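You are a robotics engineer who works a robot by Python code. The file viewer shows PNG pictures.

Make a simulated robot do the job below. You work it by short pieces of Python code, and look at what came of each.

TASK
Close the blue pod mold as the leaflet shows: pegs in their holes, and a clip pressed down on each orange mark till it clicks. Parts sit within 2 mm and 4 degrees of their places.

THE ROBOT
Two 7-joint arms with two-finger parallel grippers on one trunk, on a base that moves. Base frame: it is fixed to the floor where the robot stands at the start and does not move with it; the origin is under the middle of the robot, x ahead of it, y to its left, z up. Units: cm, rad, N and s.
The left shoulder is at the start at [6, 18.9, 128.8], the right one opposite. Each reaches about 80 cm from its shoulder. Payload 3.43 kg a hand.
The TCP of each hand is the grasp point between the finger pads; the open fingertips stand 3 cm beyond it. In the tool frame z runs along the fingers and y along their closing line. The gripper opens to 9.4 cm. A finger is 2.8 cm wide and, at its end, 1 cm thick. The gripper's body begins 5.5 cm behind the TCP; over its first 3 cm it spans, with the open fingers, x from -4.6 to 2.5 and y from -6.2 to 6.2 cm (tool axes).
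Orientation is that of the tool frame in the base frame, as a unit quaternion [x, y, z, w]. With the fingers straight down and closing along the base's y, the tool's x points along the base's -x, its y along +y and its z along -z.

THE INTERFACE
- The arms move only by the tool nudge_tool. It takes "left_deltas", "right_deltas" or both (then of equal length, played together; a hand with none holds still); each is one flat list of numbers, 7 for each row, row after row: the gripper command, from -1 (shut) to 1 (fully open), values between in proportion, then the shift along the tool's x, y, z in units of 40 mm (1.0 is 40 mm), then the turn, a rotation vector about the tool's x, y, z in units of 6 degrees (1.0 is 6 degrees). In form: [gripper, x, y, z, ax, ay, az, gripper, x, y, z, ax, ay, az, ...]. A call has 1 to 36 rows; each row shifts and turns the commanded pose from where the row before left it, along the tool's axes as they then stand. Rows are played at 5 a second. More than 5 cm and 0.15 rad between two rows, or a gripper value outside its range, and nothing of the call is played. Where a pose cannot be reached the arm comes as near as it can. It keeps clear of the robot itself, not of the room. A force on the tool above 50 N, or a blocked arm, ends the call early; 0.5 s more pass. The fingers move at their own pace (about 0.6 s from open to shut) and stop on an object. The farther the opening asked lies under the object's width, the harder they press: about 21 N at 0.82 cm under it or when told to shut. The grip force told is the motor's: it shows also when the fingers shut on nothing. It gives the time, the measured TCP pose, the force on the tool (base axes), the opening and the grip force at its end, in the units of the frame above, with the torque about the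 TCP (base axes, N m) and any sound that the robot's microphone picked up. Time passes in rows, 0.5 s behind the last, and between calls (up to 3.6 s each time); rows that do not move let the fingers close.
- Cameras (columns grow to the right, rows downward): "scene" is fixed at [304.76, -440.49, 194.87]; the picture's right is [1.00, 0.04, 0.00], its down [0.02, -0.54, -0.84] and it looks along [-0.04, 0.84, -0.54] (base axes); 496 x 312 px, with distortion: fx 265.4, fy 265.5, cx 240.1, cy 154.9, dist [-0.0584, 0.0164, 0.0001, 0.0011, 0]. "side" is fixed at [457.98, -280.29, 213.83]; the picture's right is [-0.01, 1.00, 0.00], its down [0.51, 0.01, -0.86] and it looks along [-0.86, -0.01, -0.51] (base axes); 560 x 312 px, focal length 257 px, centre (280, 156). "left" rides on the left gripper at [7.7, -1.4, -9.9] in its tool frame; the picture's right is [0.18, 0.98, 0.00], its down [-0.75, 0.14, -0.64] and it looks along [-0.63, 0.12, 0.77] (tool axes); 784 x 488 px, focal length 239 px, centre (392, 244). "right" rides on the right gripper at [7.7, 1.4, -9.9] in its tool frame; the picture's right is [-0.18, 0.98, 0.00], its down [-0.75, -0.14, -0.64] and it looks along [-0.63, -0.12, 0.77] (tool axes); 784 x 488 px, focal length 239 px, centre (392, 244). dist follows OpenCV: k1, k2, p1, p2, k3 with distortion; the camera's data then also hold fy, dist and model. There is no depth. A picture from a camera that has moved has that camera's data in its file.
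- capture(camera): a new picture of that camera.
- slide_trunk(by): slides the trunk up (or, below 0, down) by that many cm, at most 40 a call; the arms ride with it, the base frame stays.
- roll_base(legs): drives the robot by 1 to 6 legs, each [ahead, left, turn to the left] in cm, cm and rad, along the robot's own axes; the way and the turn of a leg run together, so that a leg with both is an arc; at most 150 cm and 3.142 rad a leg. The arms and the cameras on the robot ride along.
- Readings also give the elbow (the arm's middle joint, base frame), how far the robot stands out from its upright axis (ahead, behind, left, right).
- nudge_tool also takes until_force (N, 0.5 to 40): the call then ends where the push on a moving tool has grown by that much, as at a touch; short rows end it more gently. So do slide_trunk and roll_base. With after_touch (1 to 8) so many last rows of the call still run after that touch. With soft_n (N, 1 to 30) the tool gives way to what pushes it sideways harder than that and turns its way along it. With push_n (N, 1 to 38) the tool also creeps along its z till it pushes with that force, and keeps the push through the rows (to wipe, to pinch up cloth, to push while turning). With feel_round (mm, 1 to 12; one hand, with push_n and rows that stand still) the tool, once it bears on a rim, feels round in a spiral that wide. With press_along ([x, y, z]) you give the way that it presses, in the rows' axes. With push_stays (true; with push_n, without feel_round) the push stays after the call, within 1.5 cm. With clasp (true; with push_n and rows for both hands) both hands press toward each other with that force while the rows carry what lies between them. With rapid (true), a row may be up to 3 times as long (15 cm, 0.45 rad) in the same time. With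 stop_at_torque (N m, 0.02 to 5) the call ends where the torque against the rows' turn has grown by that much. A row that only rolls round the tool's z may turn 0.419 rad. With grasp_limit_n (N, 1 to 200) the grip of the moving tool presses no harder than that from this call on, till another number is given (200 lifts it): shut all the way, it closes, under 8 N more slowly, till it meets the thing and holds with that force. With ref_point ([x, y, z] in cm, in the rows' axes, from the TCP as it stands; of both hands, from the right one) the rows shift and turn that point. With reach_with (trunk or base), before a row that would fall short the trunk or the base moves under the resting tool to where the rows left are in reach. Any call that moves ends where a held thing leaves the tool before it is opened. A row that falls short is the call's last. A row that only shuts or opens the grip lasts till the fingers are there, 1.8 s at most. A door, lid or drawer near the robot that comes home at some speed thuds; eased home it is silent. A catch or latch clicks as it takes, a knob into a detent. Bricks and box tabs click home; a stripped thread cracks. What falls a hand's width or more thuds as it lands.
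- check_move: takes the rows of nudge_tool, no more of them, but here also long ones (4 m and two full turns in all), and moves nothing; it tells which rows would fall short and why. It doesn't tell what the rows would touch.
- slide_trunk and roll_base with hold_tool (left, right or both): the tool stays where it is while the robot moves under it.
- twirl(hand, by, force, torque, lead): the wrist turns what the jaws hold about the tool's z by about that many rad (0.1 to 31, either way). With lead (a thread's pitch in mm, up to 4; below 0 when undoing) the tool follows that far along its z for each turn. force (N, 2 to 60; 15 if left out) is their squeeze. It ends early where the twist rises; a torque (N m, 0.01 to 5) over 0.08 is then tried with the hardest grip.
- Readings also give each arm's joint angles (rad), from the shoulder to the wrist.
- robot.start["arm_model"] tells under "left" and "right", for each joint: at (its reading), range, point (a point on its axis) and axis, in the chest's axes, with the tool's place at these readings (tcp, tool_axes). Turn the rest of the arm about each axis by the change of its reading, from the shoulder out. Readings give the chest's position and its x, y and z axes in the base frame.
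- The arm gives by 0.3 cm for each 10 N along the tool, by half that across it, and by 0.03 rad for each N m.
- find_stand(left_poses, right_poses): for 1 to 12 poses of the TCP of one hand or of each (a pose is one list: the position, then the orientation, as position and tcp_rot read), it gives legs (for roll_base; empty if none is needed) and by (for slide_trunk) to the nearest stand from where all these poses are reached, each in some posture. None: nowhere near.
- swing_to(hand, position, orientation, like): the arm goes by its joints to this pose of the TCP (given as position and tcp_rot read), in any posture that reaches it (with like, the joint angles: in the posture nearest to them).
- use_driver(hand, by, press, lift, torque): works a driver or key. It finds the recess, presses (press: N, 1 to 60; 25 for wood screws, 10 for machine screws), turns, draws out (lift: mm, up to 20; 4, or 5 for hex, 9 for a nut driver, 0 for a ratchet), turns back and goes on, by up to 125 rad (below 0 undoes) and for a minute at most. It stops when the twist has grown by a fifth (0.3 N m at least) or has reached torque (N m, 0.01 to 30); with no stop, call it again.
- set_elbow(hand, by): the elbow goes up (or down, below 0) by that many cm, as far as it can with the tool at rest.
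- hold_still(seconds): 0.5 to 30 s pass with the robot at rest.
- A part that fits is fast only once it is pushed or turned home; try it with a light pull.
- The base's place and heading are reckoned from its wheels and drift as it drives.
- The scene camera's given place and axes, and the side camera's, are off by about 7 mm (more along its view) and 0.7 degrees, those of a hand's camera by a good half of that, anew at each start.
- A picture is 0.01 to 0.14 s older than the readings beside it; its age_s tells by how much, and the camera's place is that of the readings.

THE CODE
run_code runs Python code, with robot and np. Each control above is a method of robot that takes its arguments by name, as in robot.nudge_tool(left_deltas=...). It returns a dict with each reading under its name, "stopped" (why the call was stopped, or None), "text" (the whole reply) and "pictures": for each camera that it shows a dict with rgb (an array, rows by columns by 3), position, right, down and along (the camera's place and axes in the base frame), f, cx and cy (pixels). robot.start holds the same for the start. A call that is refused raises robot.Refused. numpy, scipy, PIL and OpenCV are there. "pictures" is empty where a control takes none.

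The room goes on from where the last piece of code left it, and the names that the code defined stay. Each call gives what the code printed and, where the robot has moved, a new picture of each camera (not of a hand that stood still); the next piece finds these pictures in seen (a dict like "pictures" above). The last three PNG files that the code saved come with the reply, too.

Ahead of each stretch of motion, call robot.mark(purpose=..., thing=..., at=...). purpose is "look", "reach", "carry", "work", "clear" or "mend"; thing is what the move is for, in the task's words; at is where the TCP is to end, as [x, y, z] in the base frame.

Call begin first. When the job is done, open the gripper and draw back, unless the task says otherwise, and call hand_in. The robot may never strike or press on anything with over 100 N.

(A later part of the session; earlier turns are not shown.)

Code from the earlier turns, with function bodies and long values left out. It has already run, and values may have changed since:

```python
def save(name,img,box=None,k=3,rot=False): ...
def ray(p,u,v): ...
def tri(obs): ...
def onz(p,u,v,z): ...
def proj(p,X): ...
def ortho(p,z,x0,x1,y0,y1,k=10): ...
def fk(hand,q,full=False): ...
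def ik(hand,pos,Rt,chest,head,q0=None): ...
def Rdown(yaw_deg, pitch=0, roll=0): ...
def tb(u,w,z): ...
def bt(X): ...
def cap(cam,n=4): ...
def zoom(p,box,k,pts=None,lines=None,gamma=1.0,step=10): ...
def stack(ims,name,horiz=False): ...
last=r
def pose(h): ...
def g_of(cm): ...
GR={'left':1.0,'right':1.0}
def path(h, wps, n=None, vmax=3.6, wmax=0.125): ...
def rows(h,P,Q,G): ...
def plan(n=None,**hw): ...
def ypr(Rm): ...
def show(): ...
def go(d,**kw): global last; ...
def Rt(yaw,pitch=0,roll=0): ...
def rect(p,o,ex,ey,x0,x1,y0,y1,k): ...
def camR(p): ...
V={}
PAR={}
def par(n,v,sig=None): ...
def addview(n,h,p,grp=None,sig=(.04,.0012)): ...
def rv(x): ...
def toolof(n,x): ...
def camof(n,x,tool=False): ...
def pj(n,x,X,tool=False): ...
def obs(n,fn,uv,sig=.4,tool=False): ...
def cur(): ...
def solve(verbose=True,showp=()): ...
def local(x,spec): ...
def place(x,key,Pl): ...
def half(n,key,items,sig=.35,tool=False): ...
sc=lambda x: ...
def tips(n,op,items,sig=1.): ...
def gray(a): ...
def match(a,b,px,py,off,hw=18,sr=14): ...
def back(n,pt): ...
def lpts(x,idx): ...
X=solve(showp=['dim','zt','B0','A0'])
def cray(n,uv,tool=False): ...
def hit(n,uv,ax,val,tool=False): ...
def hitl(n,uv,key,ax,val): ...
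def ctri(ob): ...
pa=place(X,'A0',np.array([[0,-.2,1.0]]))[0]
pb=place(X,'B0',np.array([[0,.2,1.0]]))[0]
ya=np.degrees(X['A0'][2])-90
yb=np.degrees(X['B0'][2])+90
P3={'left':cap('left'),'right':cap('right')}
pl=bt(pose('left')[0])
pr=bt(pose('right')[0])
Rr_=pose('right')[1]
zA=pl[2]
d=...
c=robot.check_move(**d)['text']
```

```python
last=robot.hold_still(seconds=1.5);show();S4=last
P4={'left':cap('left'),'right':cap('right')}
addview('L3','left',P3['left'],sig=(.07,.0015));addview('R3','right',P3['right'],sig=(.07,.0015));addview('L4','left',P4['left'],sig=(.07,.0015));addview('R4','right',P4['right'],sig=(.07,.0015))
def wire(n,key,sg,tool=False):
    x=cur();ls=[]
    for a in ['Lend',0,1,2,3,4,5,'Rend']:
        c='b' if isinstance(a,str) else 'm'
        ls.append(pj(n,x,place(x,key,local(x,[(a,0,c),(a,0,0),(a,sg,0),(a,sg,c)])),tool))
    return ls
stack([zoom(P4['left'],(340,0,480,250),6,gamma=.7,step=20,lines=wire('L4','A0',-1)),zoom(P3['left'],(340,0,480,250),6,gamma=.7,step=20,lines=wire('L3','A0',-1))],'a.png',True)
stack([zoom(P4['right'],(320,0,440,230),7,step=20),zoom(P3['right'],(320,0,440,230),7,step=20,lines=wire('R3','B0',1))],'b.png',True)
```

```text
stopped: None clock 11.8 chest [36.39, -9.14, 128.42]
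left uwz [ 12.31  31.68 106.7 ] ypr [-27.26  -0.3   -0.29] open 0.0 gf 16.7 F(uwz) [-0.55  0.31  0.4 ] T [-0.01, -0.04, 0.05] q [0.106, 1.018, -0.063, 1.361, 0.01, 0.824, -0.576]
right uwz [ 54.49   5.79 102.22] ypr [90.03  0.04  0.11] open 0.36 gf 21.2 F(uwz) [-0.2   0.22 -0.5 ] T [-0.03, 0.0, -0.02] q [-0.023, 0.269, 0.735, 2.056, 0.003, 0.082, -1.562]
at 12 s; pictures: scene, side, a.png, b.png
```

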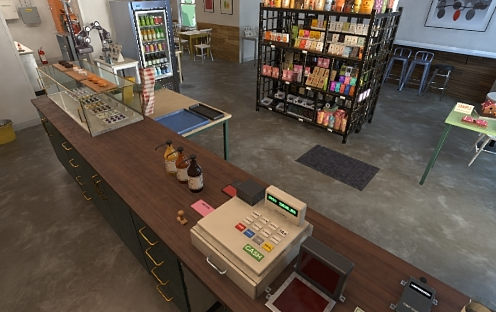

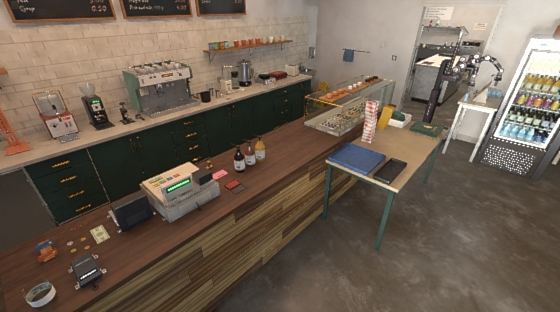

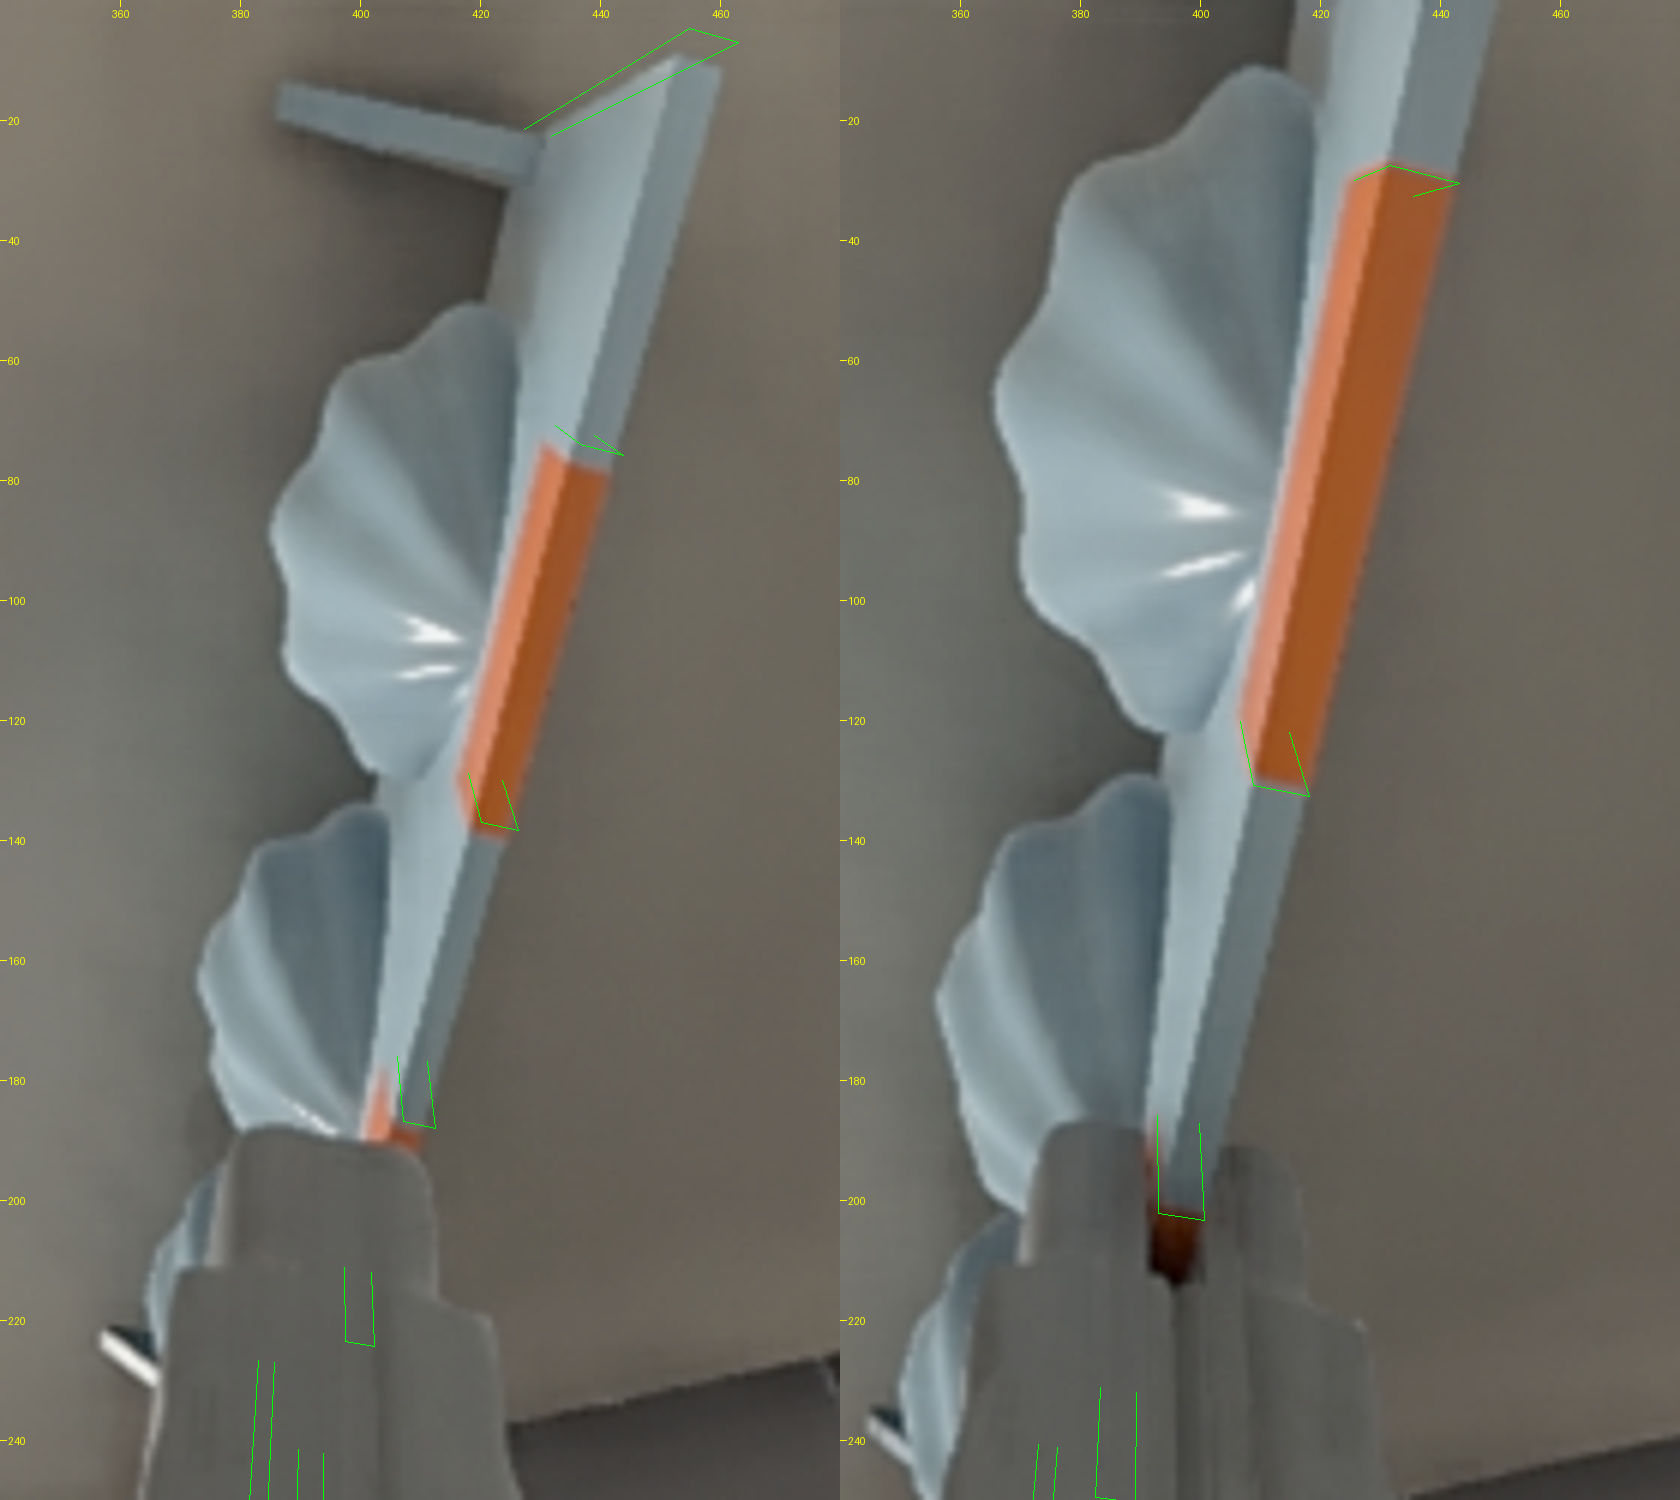

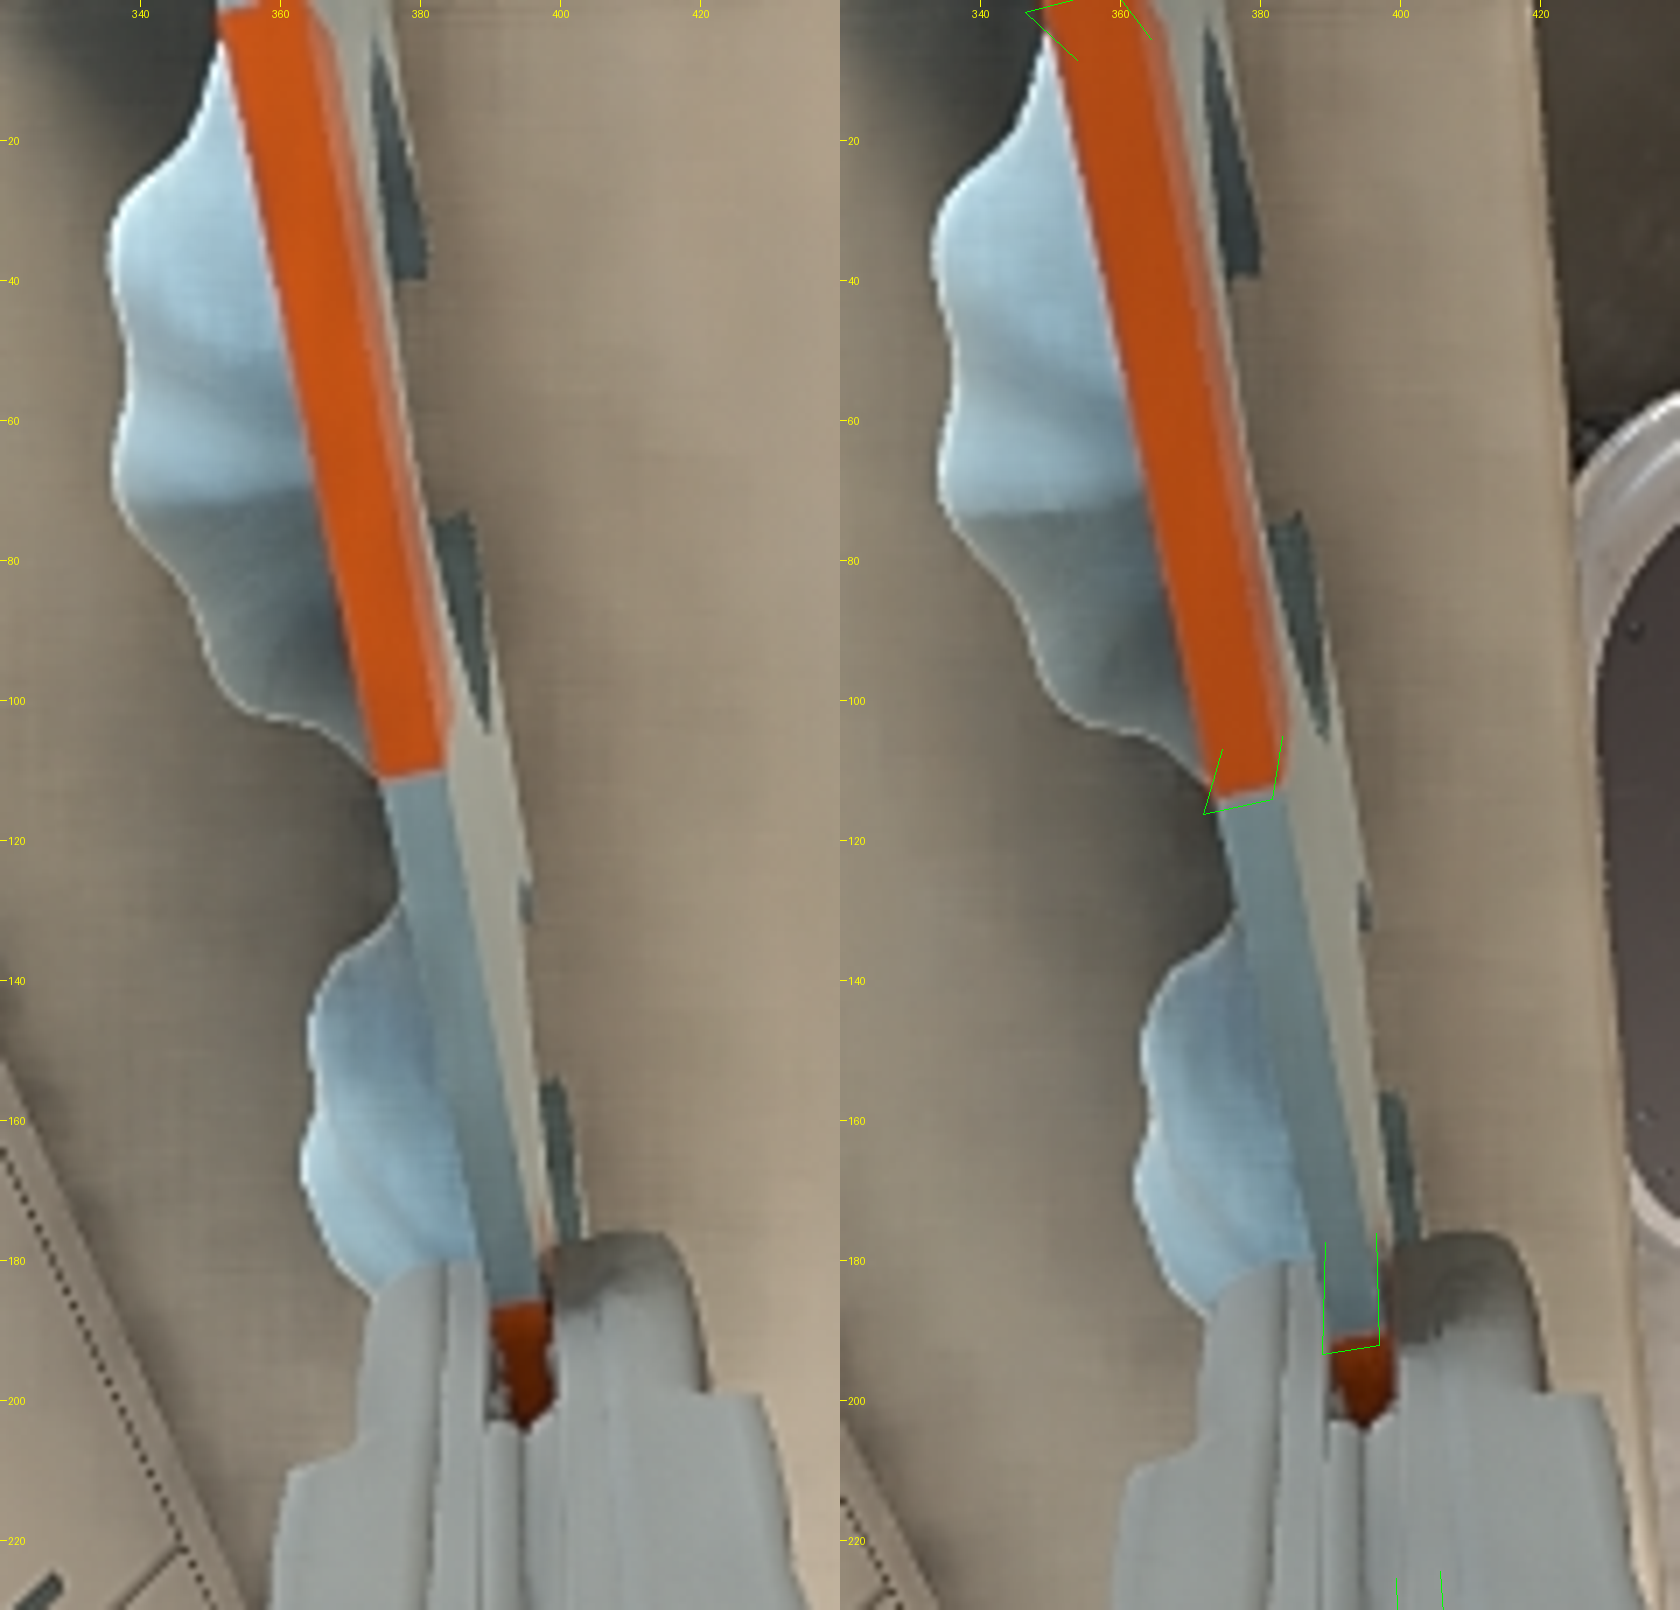

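```python
par('A1',X['A0'])
half('L3','A0',[(0,-1,0,431.3,27.0),(0,0,0,442.3,29.5),(1,-1,0,408.8,129.7),(1,0,0,417.8,131.3),(2,-1,0,392.8,201.3),(2,0,0,400.5,202.3)],.5)
half('L4','A1',[('Lend',-1,0,453,9.3),('Lend',0,0,460.3,11.3),(0,-1,0,434.6,76.7),(0,0,0,441.5,78.3),(1,-1,0,418.4,138.7),(1,0,0,424.3,140),(2,-1,0,405,187.5),(2,0,0,410,188.3),(0,-1,'m',430.3,73.5),(2,-1,'m',403.8,177.5)],.4)
X=solve(showp=['dim','zt','A0','A1','camleft'])
pa=place(X,'A1',np.array([[-3.5,-.2,-.8]]))[0];ya=np.degrees(X['A1'][2])-90
pr=bt(pose('right')[0]);print(pa,ya,pr)
robot.mark(purpose="mend",thing="blue pod mold half with pegs",at=list(tb(*pa)))
GR['left']=g_of(2.6)
d=plan(n=9,left=[(tb(*(pa+[0,0,5.2])),Rt(ya),g_of(2.6)),(tb(*pa),Rt(ya),g_of(2.0))],right=[(tb(pr[0],6.6,pr[2]),Rt(90),-1)])
go(d,until_force=6)
```

```text
res [('R1', 0.21), ('R2', 0.31), ('L2', 0.12), ('L1', 0.23), ('L1', 0.08), ('R1', 0.08), ('L1', 0.35), ('L2', 0.34), ('R1', 0.4), ('R2', 0.27), ('L1', 0.98), ('L2', 0.49), ('R1', 0.43), ('R2', 1.66), ('L1', 0.11), ('R1', 0.12), ('R2', 0.06), ('L3', 0.2), ('L4', 0.28)]
dim [22.96  12.666  0.415  6.995  3.398  1.885] +- [0.073 0.22  0.007 0.022 0.013 0.035]
zt [87.743] +- [0.278]
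A0 [11.609 33.731  1.086] +- [0.054 0.075 0.003]
A1 [11.816 33.802  1.076] +- [0.08  0.095 0.004]
camleft [ 0.342  0.067 -0.233  0.002 -0.001 -0.002] +- [0.065 0.036 0.15  0.002 0.002 0.002]
[10.33 30.63 99.61] -28.367115216466324 [ 54.49   5.79 102.22]
stopped: None clock 15.6 chest [36.38, -9.12, 128.42]
left uwz [10.27 30.61 99.69] ypr [-28.19  -0.23  -0.04] open 2.0 gf 0.0 F(uwz) [-0.25 -0.91  0.2 ] T [-0.03, 0.0, -0.03] q [0.145, 1.124, -0.002, 1.333, 0.005, 0.682, -0.63]
right uwz [ 54.41   6.67 102.06] ypr [90.03  0.04  0.11] open 0.36 gf 21.1 F(uwz) [ 0.19 -0.5   0.1 ] T [-0.18, -0.21, 0.01] q [-0.024, 0.284, 0.723, 2.03, 0.003, 0.103, -1.562]
>> left joints allow a turn about the tool's z of: [2.269, -3.491]
>> right joints allow a turn about the tool's z of: [6.283, -1.396]
at 16 s; pictures: scene, right, left, side
```

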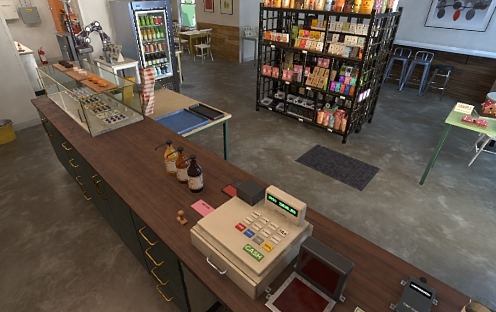

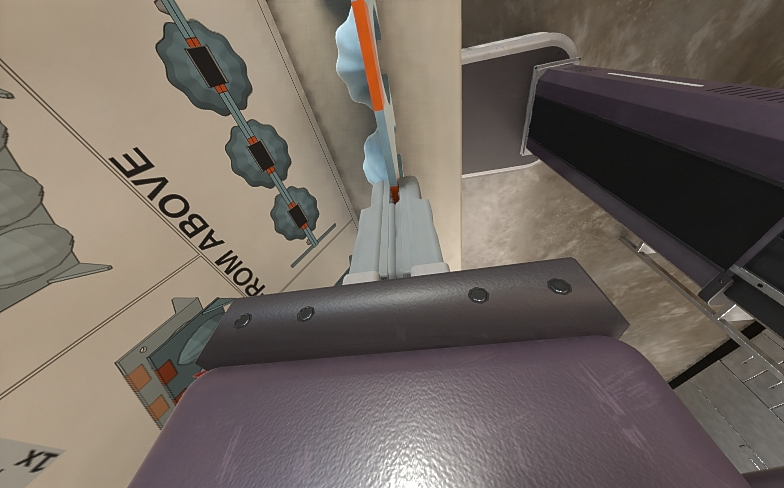

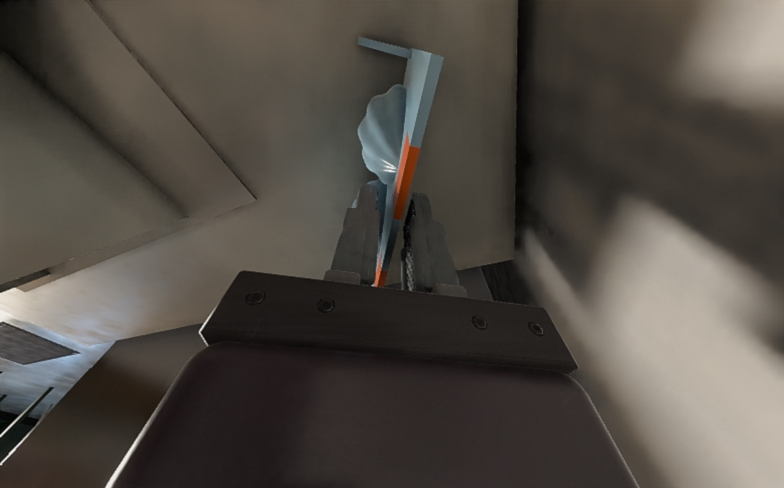

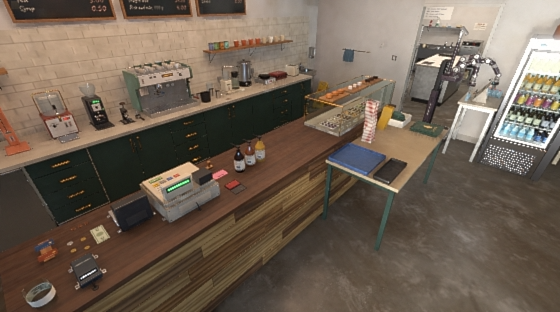

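```python
P5={'left':cap('left'),'right':cap('right')};addview('L5','left',P5['left'],sig=(.07,.0015));addview('R5','right',P5['right'],sig=(.07,.0015))
robot.mark(purpose="carry",thing="blue pod mold half with pegs",at=list(tb(*(pa+[0,0,1.2]))))
Z6=[0]*6
d={'left_deltas':[g_of(.9)]+Z6+[-1]+Z6+[-1,0,0,-.075,0,0,0]*4+[-1]+Z6+[-1]+Z6}
go(d)
P6={'left':cap('left')};addview('L6','left',P6['left'],sig=(.07,.0015))
stack([zoom(P5['left'],(340,20,460,300),6,gamma=.7,step=10),zoom(P6['left'],(340,20,460,300),6,gamma=.7,step=10)],'a.png',True)
```

```text
stopped: None clock 17.8 chest [36.4, -9.11, 128.42]
left uwz [ 10.34  30.45 100.95] ypr [-28.3   -0.02   0.11] open 0.84 gf 20.9 F(uwz) [ 0.28 -0.01 -2.  ] T [-0.01, 0.08, 0.01] q [0.145, 1.093, -0.003, 1.353, -0.002, 0.696, -0.621]
right uwz [ 54.42   6.67 102.05] ypr [90.03  0.    0.  ] open 0.36 gf 21.1 F(uwz) [0.44 0.41 0.2 ] T [-0.17, -0.21, -0.01] q [-0.024, 0.284, 0.723, 2.03, 0.0, 0.103, -1.559]
>> left joints allow a turn about the tool's z of: [2.269, -3.491]
at 18 s; pictures: scene, left, side, a.png
```

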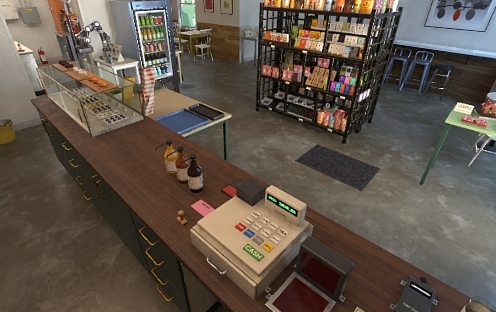

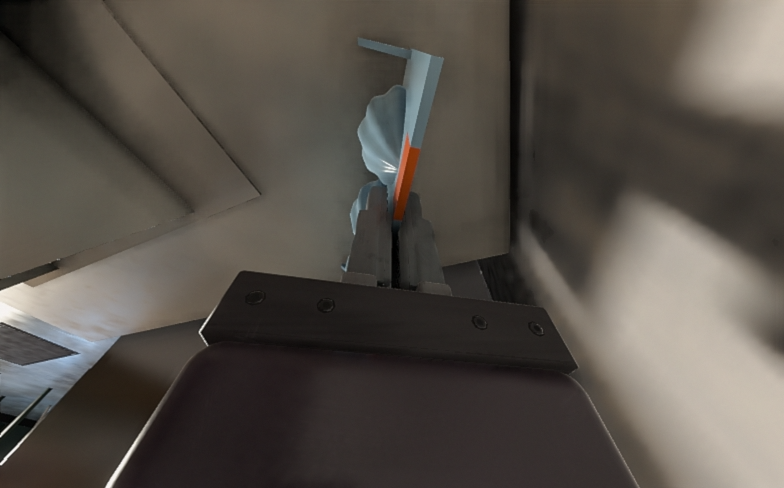

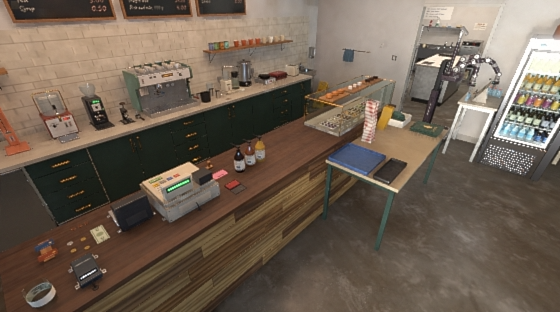

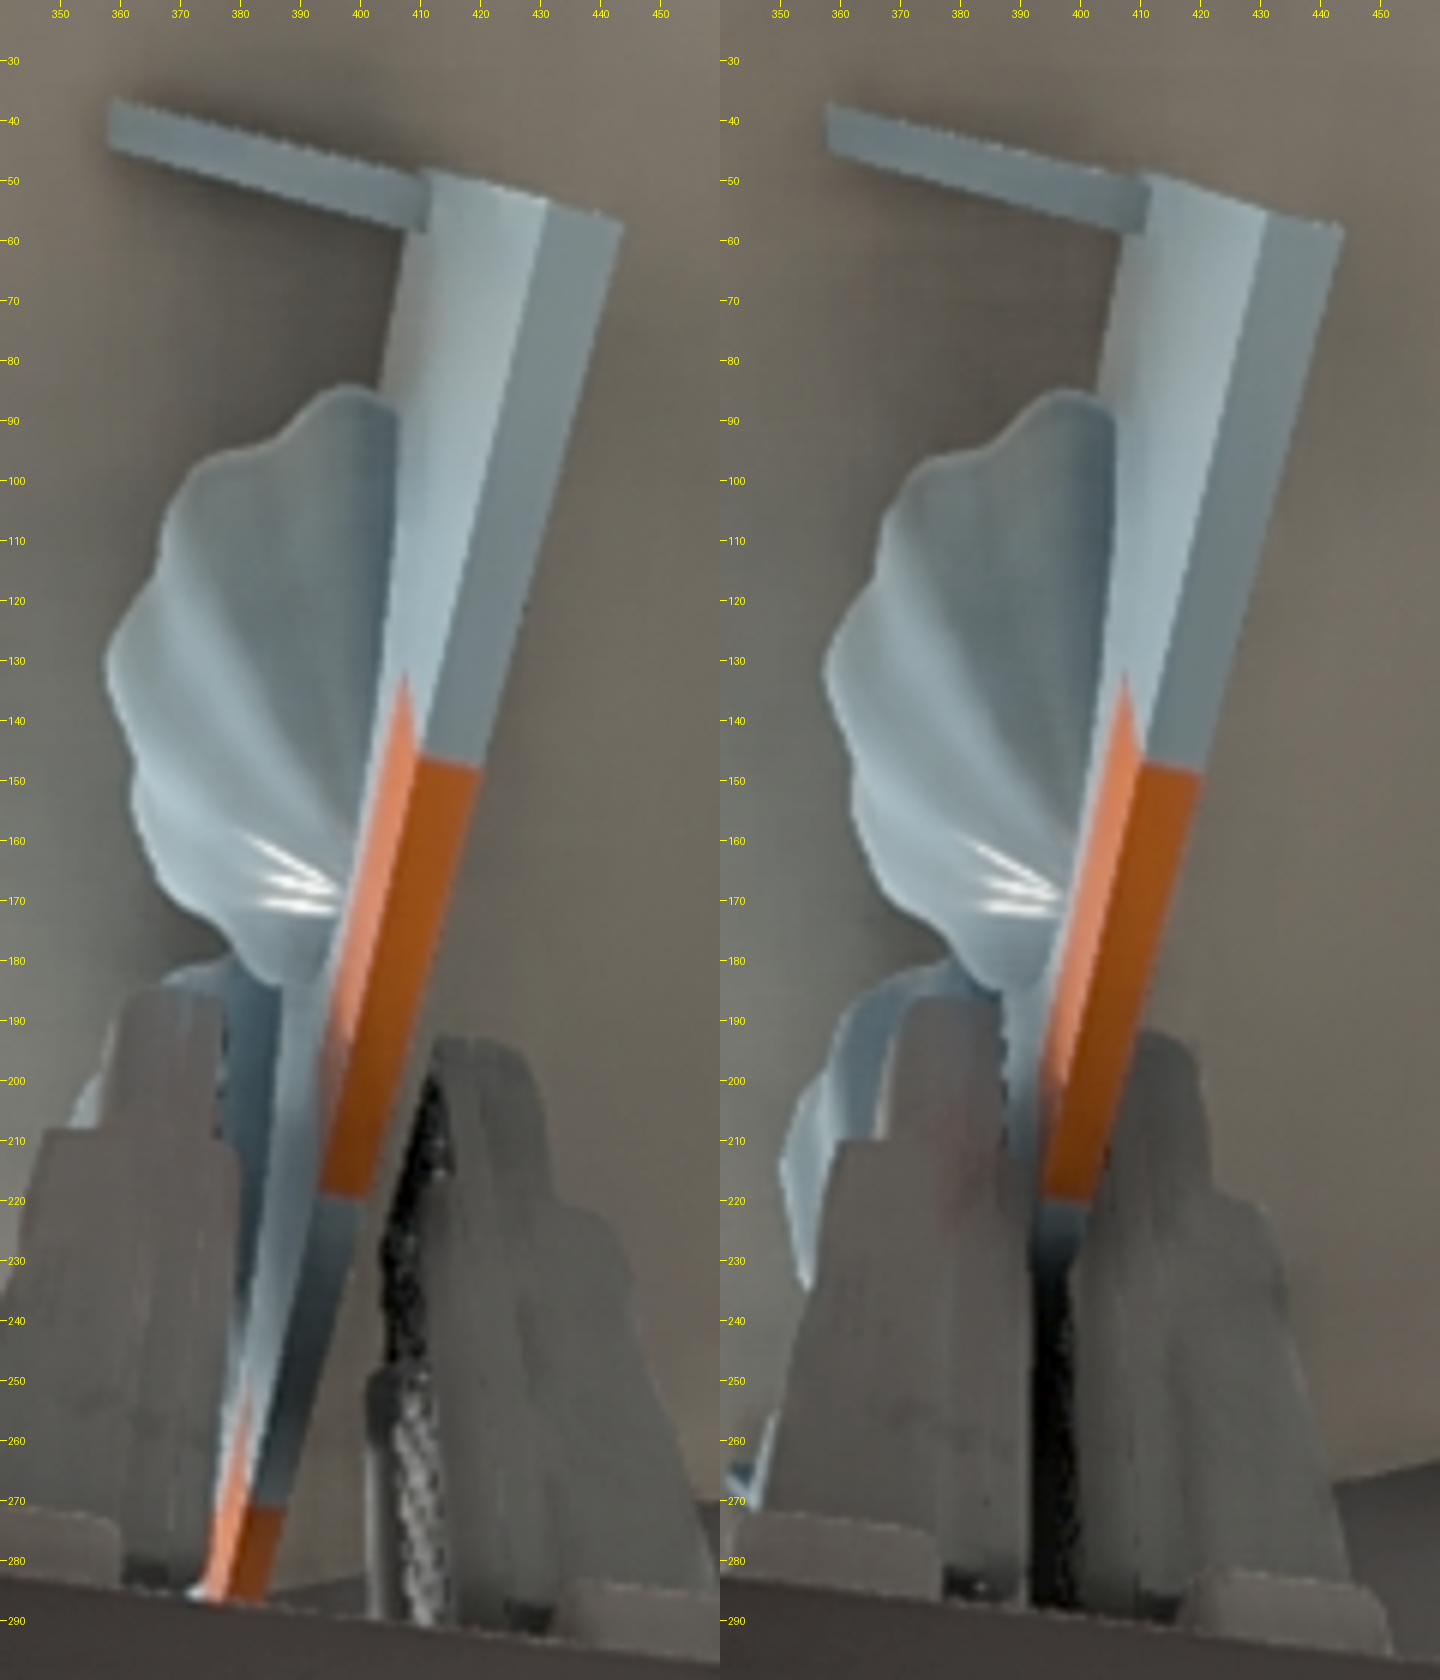

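```python
half('L5','A1',[('Lend',-1,0,431.3,53.3),('Lend',0,0,444.3,57.0),(0,-1,0,409.7,145.5),(0,0,0,420.5,147.7),(1,-1,0,392.8,218.3),(1,0,0,401.5,219.7),(2,-1,0,380.7,270.5),(2,0,0,388,271.3),(0,-1,'m',407.3,131)],.4)
zA=99.69
wl=[(tb(10.9,29,zA+5),Rt(-28),-1),(tb(12.5,22,zA+8),Rt(-26),-1),(tb(14.5,9,zA+8),Rt(-28),-1),(tb(18,0.5,zA+8),Rt(-48),-1),(tb(27,-2,zA+7),Rt(-76),-1),(tb(41,-1,zA+3.5),Rt(-90),-1),(tb(50.75,3.0,zA+1.2),Rt(-90),-1)]
wr=[(tb(54.42,6.67,102.4),Rt(90),g_of(2.5)),(tb(56,6.67,106),Rt(90),g_of(4)),(tb(71,5.8,106.5),Rt(90),g_of(6.5))]
nl=path('left',wl,vmax=3.0,wmax=.11);print(nl)
P,Q,Gp=path('left',wl,nl,vmax=3.0,wmax=.11)
loc=np.array([[a,b,c] for a in (-11.5,-5,0,5,11.5) for b,c in ((1,-3),(1,-7),(0,0),(0,-12.6),(-4.3,-12.6))])
tl=np.stack([-(loc[:,0]+3.5),loc[:,1]+.2,-(loc[:,2]+.8)],1)
lf=np.array([[26.2+a*42.3-b*1.2,11.2+a*3.1+b*14.7,87.8+b*26] for a in np.linspace(0,1,60) for b in np.linspace(0,1,40)]+[[25.3,w_,z] for w_ in np.linspace(12,31,20) for z in (88,95)])
for p,q in zip(P,Q):
    pts=np.array([bt(x) for x in p+tl@q.T]);print(bt(p),'leaf',round(np.linalg.norm(pts[:,None]-lf[None],axis=2).min(),1),'umin',round(pts[:,0].min(),1),'w',pts[:,1].min().round(1),pts[:,1].max().round(1),'zmin',pts[:,2].min().round(1))
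dl=rows('left',P,Q,Gp);dr=[g_of(2.5)]+Z6
GR['right']=g_of(2.5);dr+=plan(n=11,right=wr)['right_deltas'];dr+=([dr[-7]]+Z6)*((len(dl)-len(dr))//7)
d={'left_deltas':dl,'right_deltas':dr};print(robot.check_move(**d)['text'])
```

```text
27
[ 10.41  30.32 101.61] leaf 8.9 umin 5.6 w 21.3 44.1 zmin 89.8
[ 10.65  29.75 103.43] leaf 8.9 umin 5.8 w 20.8 43.5 zmin 91.6
[ 11.13  28.21 105.43] leaf 7.3 umin 6.4 w 19.2 42.1 zmin 93.6
[ 11.77  25.56 106.9 ] leaf 6.0 umin 7.1 w 16.6 39.5 zmin 95.1
[ 12.4   22.52 107.67] leaf 4.2 umin 7.8 w 13.5 36.5 zmin 95.9
[ 12.89  19.66 107.69] leaf 2.3 umin 8.3 w 10.7 33.6 zmin 95.9
[ 13.28  16.69 107.69] leaf 1.8 umin 8.6 w 7.7 30.6 zmin 95.9
[ 13.67  13.68 107.69] leaf 1.4 umin 8.9 w 4.7 27.6 zmin 95.9
[ 14.14  10.73 107.69] leaf 1.1 umin 9.4 w 1.7 24.6 zmin 95.9
[ 14.78   7.85 107.69] leaf 1.1 umin 9.7 w -1.1 21.4 zmin 95.9
[ 15.72   4.68 107.69] leaf 1.2 umin 10.0 w -4.2 17.4 zmin 95.9
[ 16.91   1.87 107.69] leaf 1.9 umin 10.6 w -6.8 13.7 zmin 95.9
[ 18.27   0.32 107.69] leaf 4.6 umin 11.4 w -8.0 11.0 zmin 95.9
[ 19.9   -0.55 107.6 ] leaf 7.0 umin 12.6 w -8.5 9.0 zmin 95.8
[ 21.84  -1.25 107.39] leaf 8.9 umin 14.2 w -8.7 6.9 zmin 95.6
[ 24.    -1.75 107.11] leaf 10.6 umin 16.1 w -8.6 5.0 zmin 95.3
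[ 26.29  -1.99 106.79] leaf 12.2 umin 18.3 w -8.1 3.3 zmin 95.0
[ 28.76  -1.97 106.38] leaf 13.0 umin 20.7 w -7.6 2.3 zmin 94.6
[ 31.55  -1.86 105.72] leaf 13.4 umin 23.5 w -7.2 1.7 zmin 93.9
[ 34.55  -1.66 104.92] leaf 13.8 umin 26.5 w -6.6 1.2 zmin 93.1
[ 37.6   -1.39 104.08] leaf 13.7 umin 29.5 w -5.9 0.7 zmin 92.3
[ 40.53  -1.06 103.31] leaf 13.1 umin 32.5 w -5.2 0.3 zmin 91.5
[ 43.29  -0.51 102.64] leaf 12.5 umin 35.3 w -4.6 0.7 zmin 90.8
[ 45.99   0.51 102.  ] leaf 11.6 umin 38.0 w -3.6 1.7 zmin 90.2
[ 48.65   1.83 101.37] leaf 10.4 umin 40.7 w -2.3 3.0 zmin 89.6
[ 50.23   2.7  101.01] leaf 9.6 umin 42.2 w -1.4 3.9 zmin 89.2
[ 50.75   3.   100.89] leaf 9.3 umin 42.7 w -1.1 4.2 zmin 89.1
every row is in reach
at 18 s; pictures: scene, side
```

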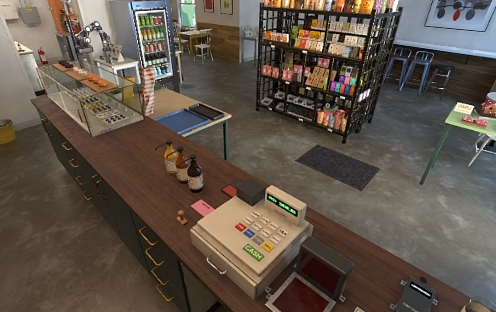

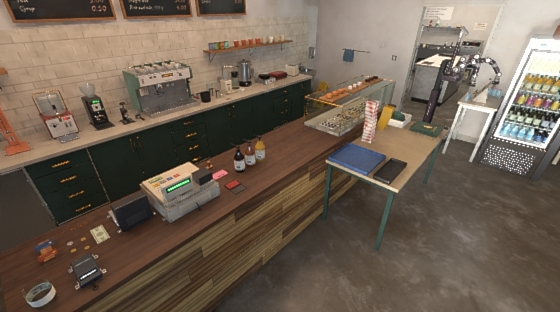

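```python
wl=[(tb(10.8,29,zA+5),Rt(-26),-1),(tb(11.8,22,zA+8),Rt(-19),-1),(tb(12.6,9,zA+8),Rt(-20),-1),(tb(16,0.5,zA+8),Rt(-40),-1),(tb(26,-2,zA+7),Rt(-72),-1),(tb(41,-1,zA+3.5),Rt(-90),-1),(tb(50.75,3.0,zA+1.2),Rt(-90),-1)]
nl=path('left',wl,vmax=3.0,wmax=.11);P,Q,Gp=path('left',wl,nl,vmax=3.0,wmax=.11)
cl=[np.linalg.norm(np.array([bt(x) for x in p+tl@q.T])[:,None]-lf[None],axis=2).min() for p,q in zip(P,Q)];print(nl,min(cl))
dl=rows('left',P,Q,Gp);dr=dr[:12*7];dr+=([dr[-7]]+Z6)*((len(dl)-len(dr))//7)
d={'left_deltas':dl,'right_deltas':dr};c=robot.check_move(**d)['text'];print(c)
if c.startswith('every') and min(cl)>3:
    robot.mark(purpose="carry",thing="blue pod mold half with pegs",at=list(wl[-1][0]))
    go(d)
    P7={'left':cap('left'),'right':cap('right')};addview('L7','left',P7['left'],sig=(.07,.0015));addview('R7','right',P7['right'],sig=(.07,.0015))
```

```text
28 1.2005238285976496
every row is in reach
at 18 s; pictures: scene, side
```

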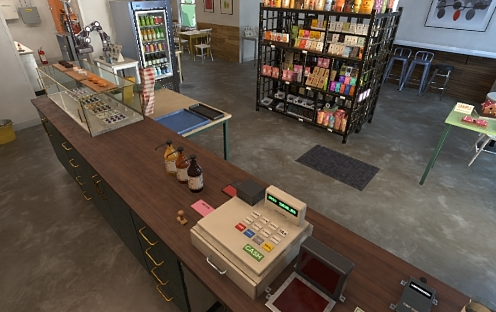

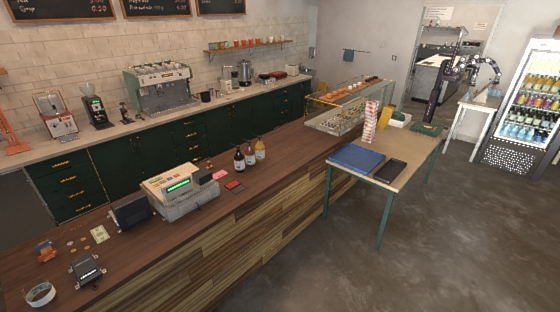

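```python
wl=[(tb(10.8,29,zA+5),Rt(-26),-1),(tb(11.8,22,zA+8.5),Rt(-20),-1),(tb(12.4,9,zA+9),Rt(-20),-1),(tb(13.3,1.5,zA+9),Rt(-27),-1),(tb(17,-1,zA+8.5),Rt(-46),-1),(tb(26,-2,zA+7),Rt(-72),-1),(tb(41,-1,zA+3.5),Rt(-90),-1),(tb(50.75,3.0,zA+1.2),Rt(-90),-1)]
nl=path('left',wl,vmax=3.0,wmax=.11);P,Q,Gp=path('left',wl,nl,vmax=3.0,wmax=.11)
cl=[np.linalg.norm(np.array([bt(x) for x in p+tl@q.T])[:,None]-lf[None],axis=2).min() for p,q in zip(P,Q)];print(nl,np.array(cl))
dl=rows('left',P,Q,Gp);dr=dr[:12*7];dr+=([dr[-7]]+Z6)*((len(dl)-len(dr))//7)
d={'left_deltas':dl,'right_deltas':dr};c=robot.check_move(**d)['text'];print(c)
if c.startswith('every') and min(cl)>3:
    robot.mark(purpose="carry",thing="blue pod mold half with pegs",at=list(wl[-1][0]))
    go(d)
    P7={'left':cap('left'),'right':cap('right')};addview('L7','left',P7['left'],sig=(.07,.0015));addview('R7','right',P7['right'],sig=(.07,.0015))
```

```text
29 [ 8.98  9.11  7.79  6.88  6.21  4.81  4.59  4.53  4.43  3.96  3.1   2.42
  2.35  1.85  3.69  6.74  8.7  10.14 11.53 12.24 12.79 13.33 13.71 13.15
 12.56 11.61 10.37  9.56  9.28]
left hand would fall short: row 17 (row 17: the arm would meet the robot's body; short by 2.2 cm and 0.105 rad; no clear posture reaches the last pose from here; it does with the base 7.1 cm ahead and 7.1 to the left; it does with the tool turned by [0.192, -0.175, 0.0] rad about the base axes; with reach_with the robot looks for a place from which the rows are in reach)
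at 18 s; pictures: scene, side
```

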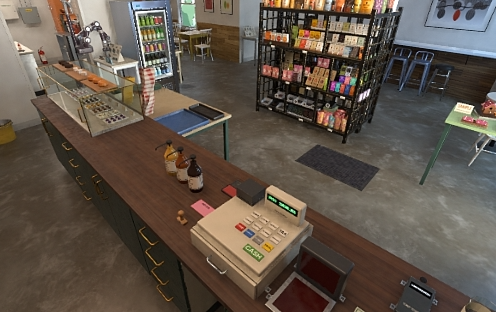

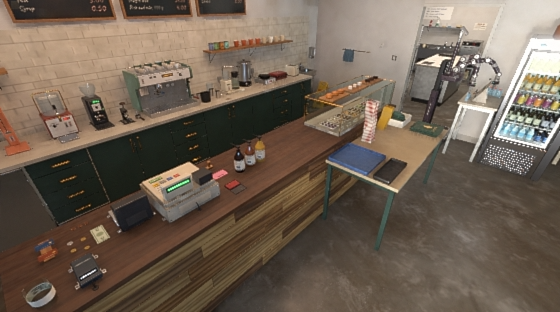

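```python
lf=lf[lf[:,1]>=11.1+(lf[:,2]-87.8)*.56]
wl=[(tb(10.8,29,zA+5),Rt(-26),-1),(tb(11.8,22,zA+8),Rt(-20),-1),(tb(12.6,9,zA+8),Rt(-20),-1),(tb(15.5,1.0,zA+8),Rt(-38),-1),(tb(26,-1.3,zA+7),Rt(-72),-1),(tb(41,-0.8,zA+3.5),Rt(-90),-1),(tb(50.75,3.0,zA+1.2),Rt(-90),-1)]
nl=path('left',wl,vmax=3.0,wmax=.11);P,Q,Gp=path('left',wl,nl,vmax=3.0,wmax=.11)
cl=[np.linalg.norm(np.array([bt(x) for x in p+tl@q.T])[:,None]-lf[None],axis=2).min() for p,q in zip(P,Q)];print(nl,np.array(cl))
dl=rows('left',P,Q,Gp);dr=dr[:12*7];dr+=([dr[-7]]+Z6)*((len(dl)-len(dr))//7)
d={'left_deltas':dl,'right_deltas':dr};c=robot.check_move(**d)['text'];print(c)
if c.startswith('every') and min(cl)>3:
    robot.mark(purpose="carry",thing="blue pod mold half with pegs",at=list(wl[-1][0]))
    go(d)
    P7={'left':cap('left'),'right':cap('right')};addview('L7','left',P7['left'],sig=(.07,.0015));addview('R7','right',P7['right'],sig=(.07,.0015))
```

```text
28 [ 8.99  9.13  7.84  6.9   6.14  4.62  4.31  4.18  3.99  3.08  1.29  2.91
  3.28  4.96  6.59  8.18  9.69 11.09 11.78 12.36 12.94 13.53 12.89 12.43
 11.54 10.33  9.55  9.28]
every row is in reach
at 18 s; pictures: scene, side
```

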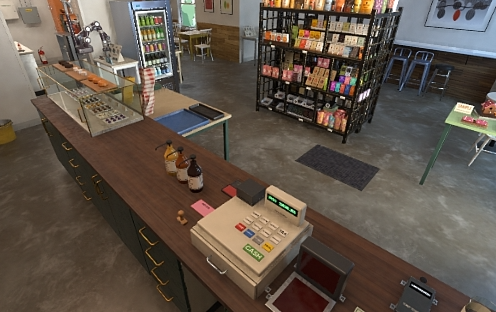

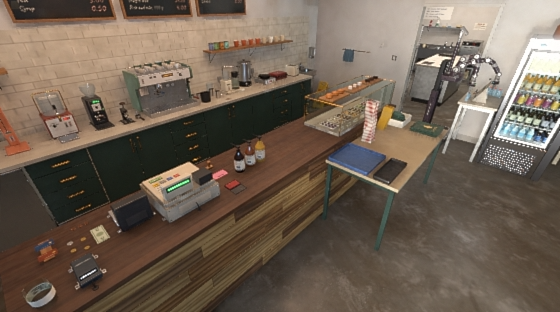

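```python
wl=[(tb(10.8,29,zA+5),Rt(-26),-1),(tb(11.8,22,zA+8),Rt(-20),-1),(tb(12.2,9,zA+8),Rt(-20),-1),(tb(12.7,3.5,zA+8),Rt(-24),-1),(tb(15,0.8,zA+8),Rt(-38),-1),(tb(26,-1.3,zA+7),Rt(-72),-1),(tb(41,-0.8,zA+3.5),Rt(-90),-1),(tb(50.75,3.0,zA+1.2),Rt(-90),-1)]
nl=path('left',wl,vmax=3.0,wmax=.11);P,Q,Gp=path('left',wl,nl,vmax=3.0,wmax=.11)
cl=[np.linalg.norm(np.array([bt(x) for x in p+tl@q.T])[:,None]-lf[None],axis=2).min() for p,q in zip(P,Q)];print(nl,np.array(cl))
dl=rows('left',P,Q,Gp);dr=dr[:12*7];dr+=([dr[-7]]+Z6)*((len(dl)-len(dr))//7)
d={'left_deltas':dl,'right_deltas':dr};c=robot.check_move(**d)['text'];print(c)
if c.startswith('every') and min(cl)>3:
    robot.mark(purpose="carry",thing="blue pod mold half with pegs",at=list(wl[-1][0]))
    go(d)
    P7={'left':cap('left'),'right':cap('right')};addview('L7','left',P7['left'],sig=(.07,.0015));addview('R7','right',P7['right'],sig=(.07,.0015))
```

```text
29 [ 8.99  9.12  7.81  6.85  6.08  4.65  4.43  4.36  4.28  3.9   3.21  2.7
  3.67  3.3   4.8   6.41  8.02  9.56 11.02 11.74 12.34 12.92 13.55 12.91
 12.45 11.56 10.34  9.55  9.28]
every row is in reach
at 18 s; pictures: scene, side
```

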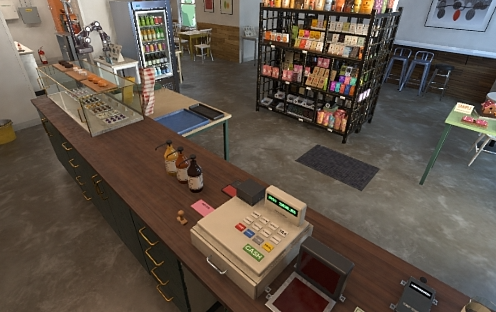

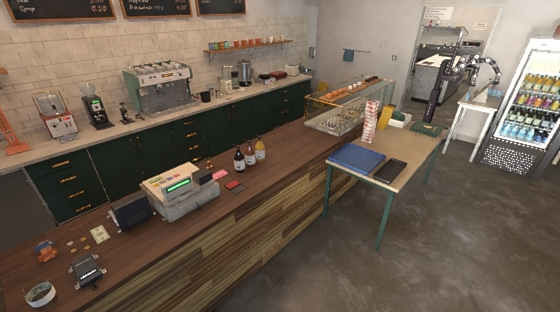

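```python
robot.mark(purpose="carry",thing="blue pod mold half with pegs",at=list(wl[-1][0]))
go(d)
P7={'left':cap('left'),'right':cap('right')};addview('L7','left',P7['left'],sig=(.07,.0015));addview('R7','right',P7['right'],sig=(.07,.0015))
zoom(P7['left'],(340,20,560,300),6,gamma=.8).save('a.png');zoom(P7['right'],(310,100,480,300),8).save('b.png')
```

```text
stopped: None clock 24.7 chest [36.5, -9.52, 128.04]
left uwz [ 50.81   3.05 100.86] ypr [-90.01  -0.02   0.26] open 0.84 gf 20.7 F(uwz) [-0.02 -0.42 -2.4 ] T [0.05, 0.04, 0.01] q [-0.979, 0.766, 0.257, 1.714, -0.012, 0.401, -0.567]
right uwz [ 71.01   5.85 106.53] ypr [90.03  0.04  0.11] open 6.56 gf 0.1 F(uwz) [-0.58 -0.26  0.3 ] T [0.0, 0.02, -0.01] q [0.555, 0.265, 0.553, 2.004, -0.005, 0.319, -2.133]
>> left joints allow a turn about the tool's z of: [2.443, -3.491]
>> right joints allow a turn about the tool's z of: [5.061, -0.873]
at 25 s; pictures: scene, right, left, side, a.png, b.png
```

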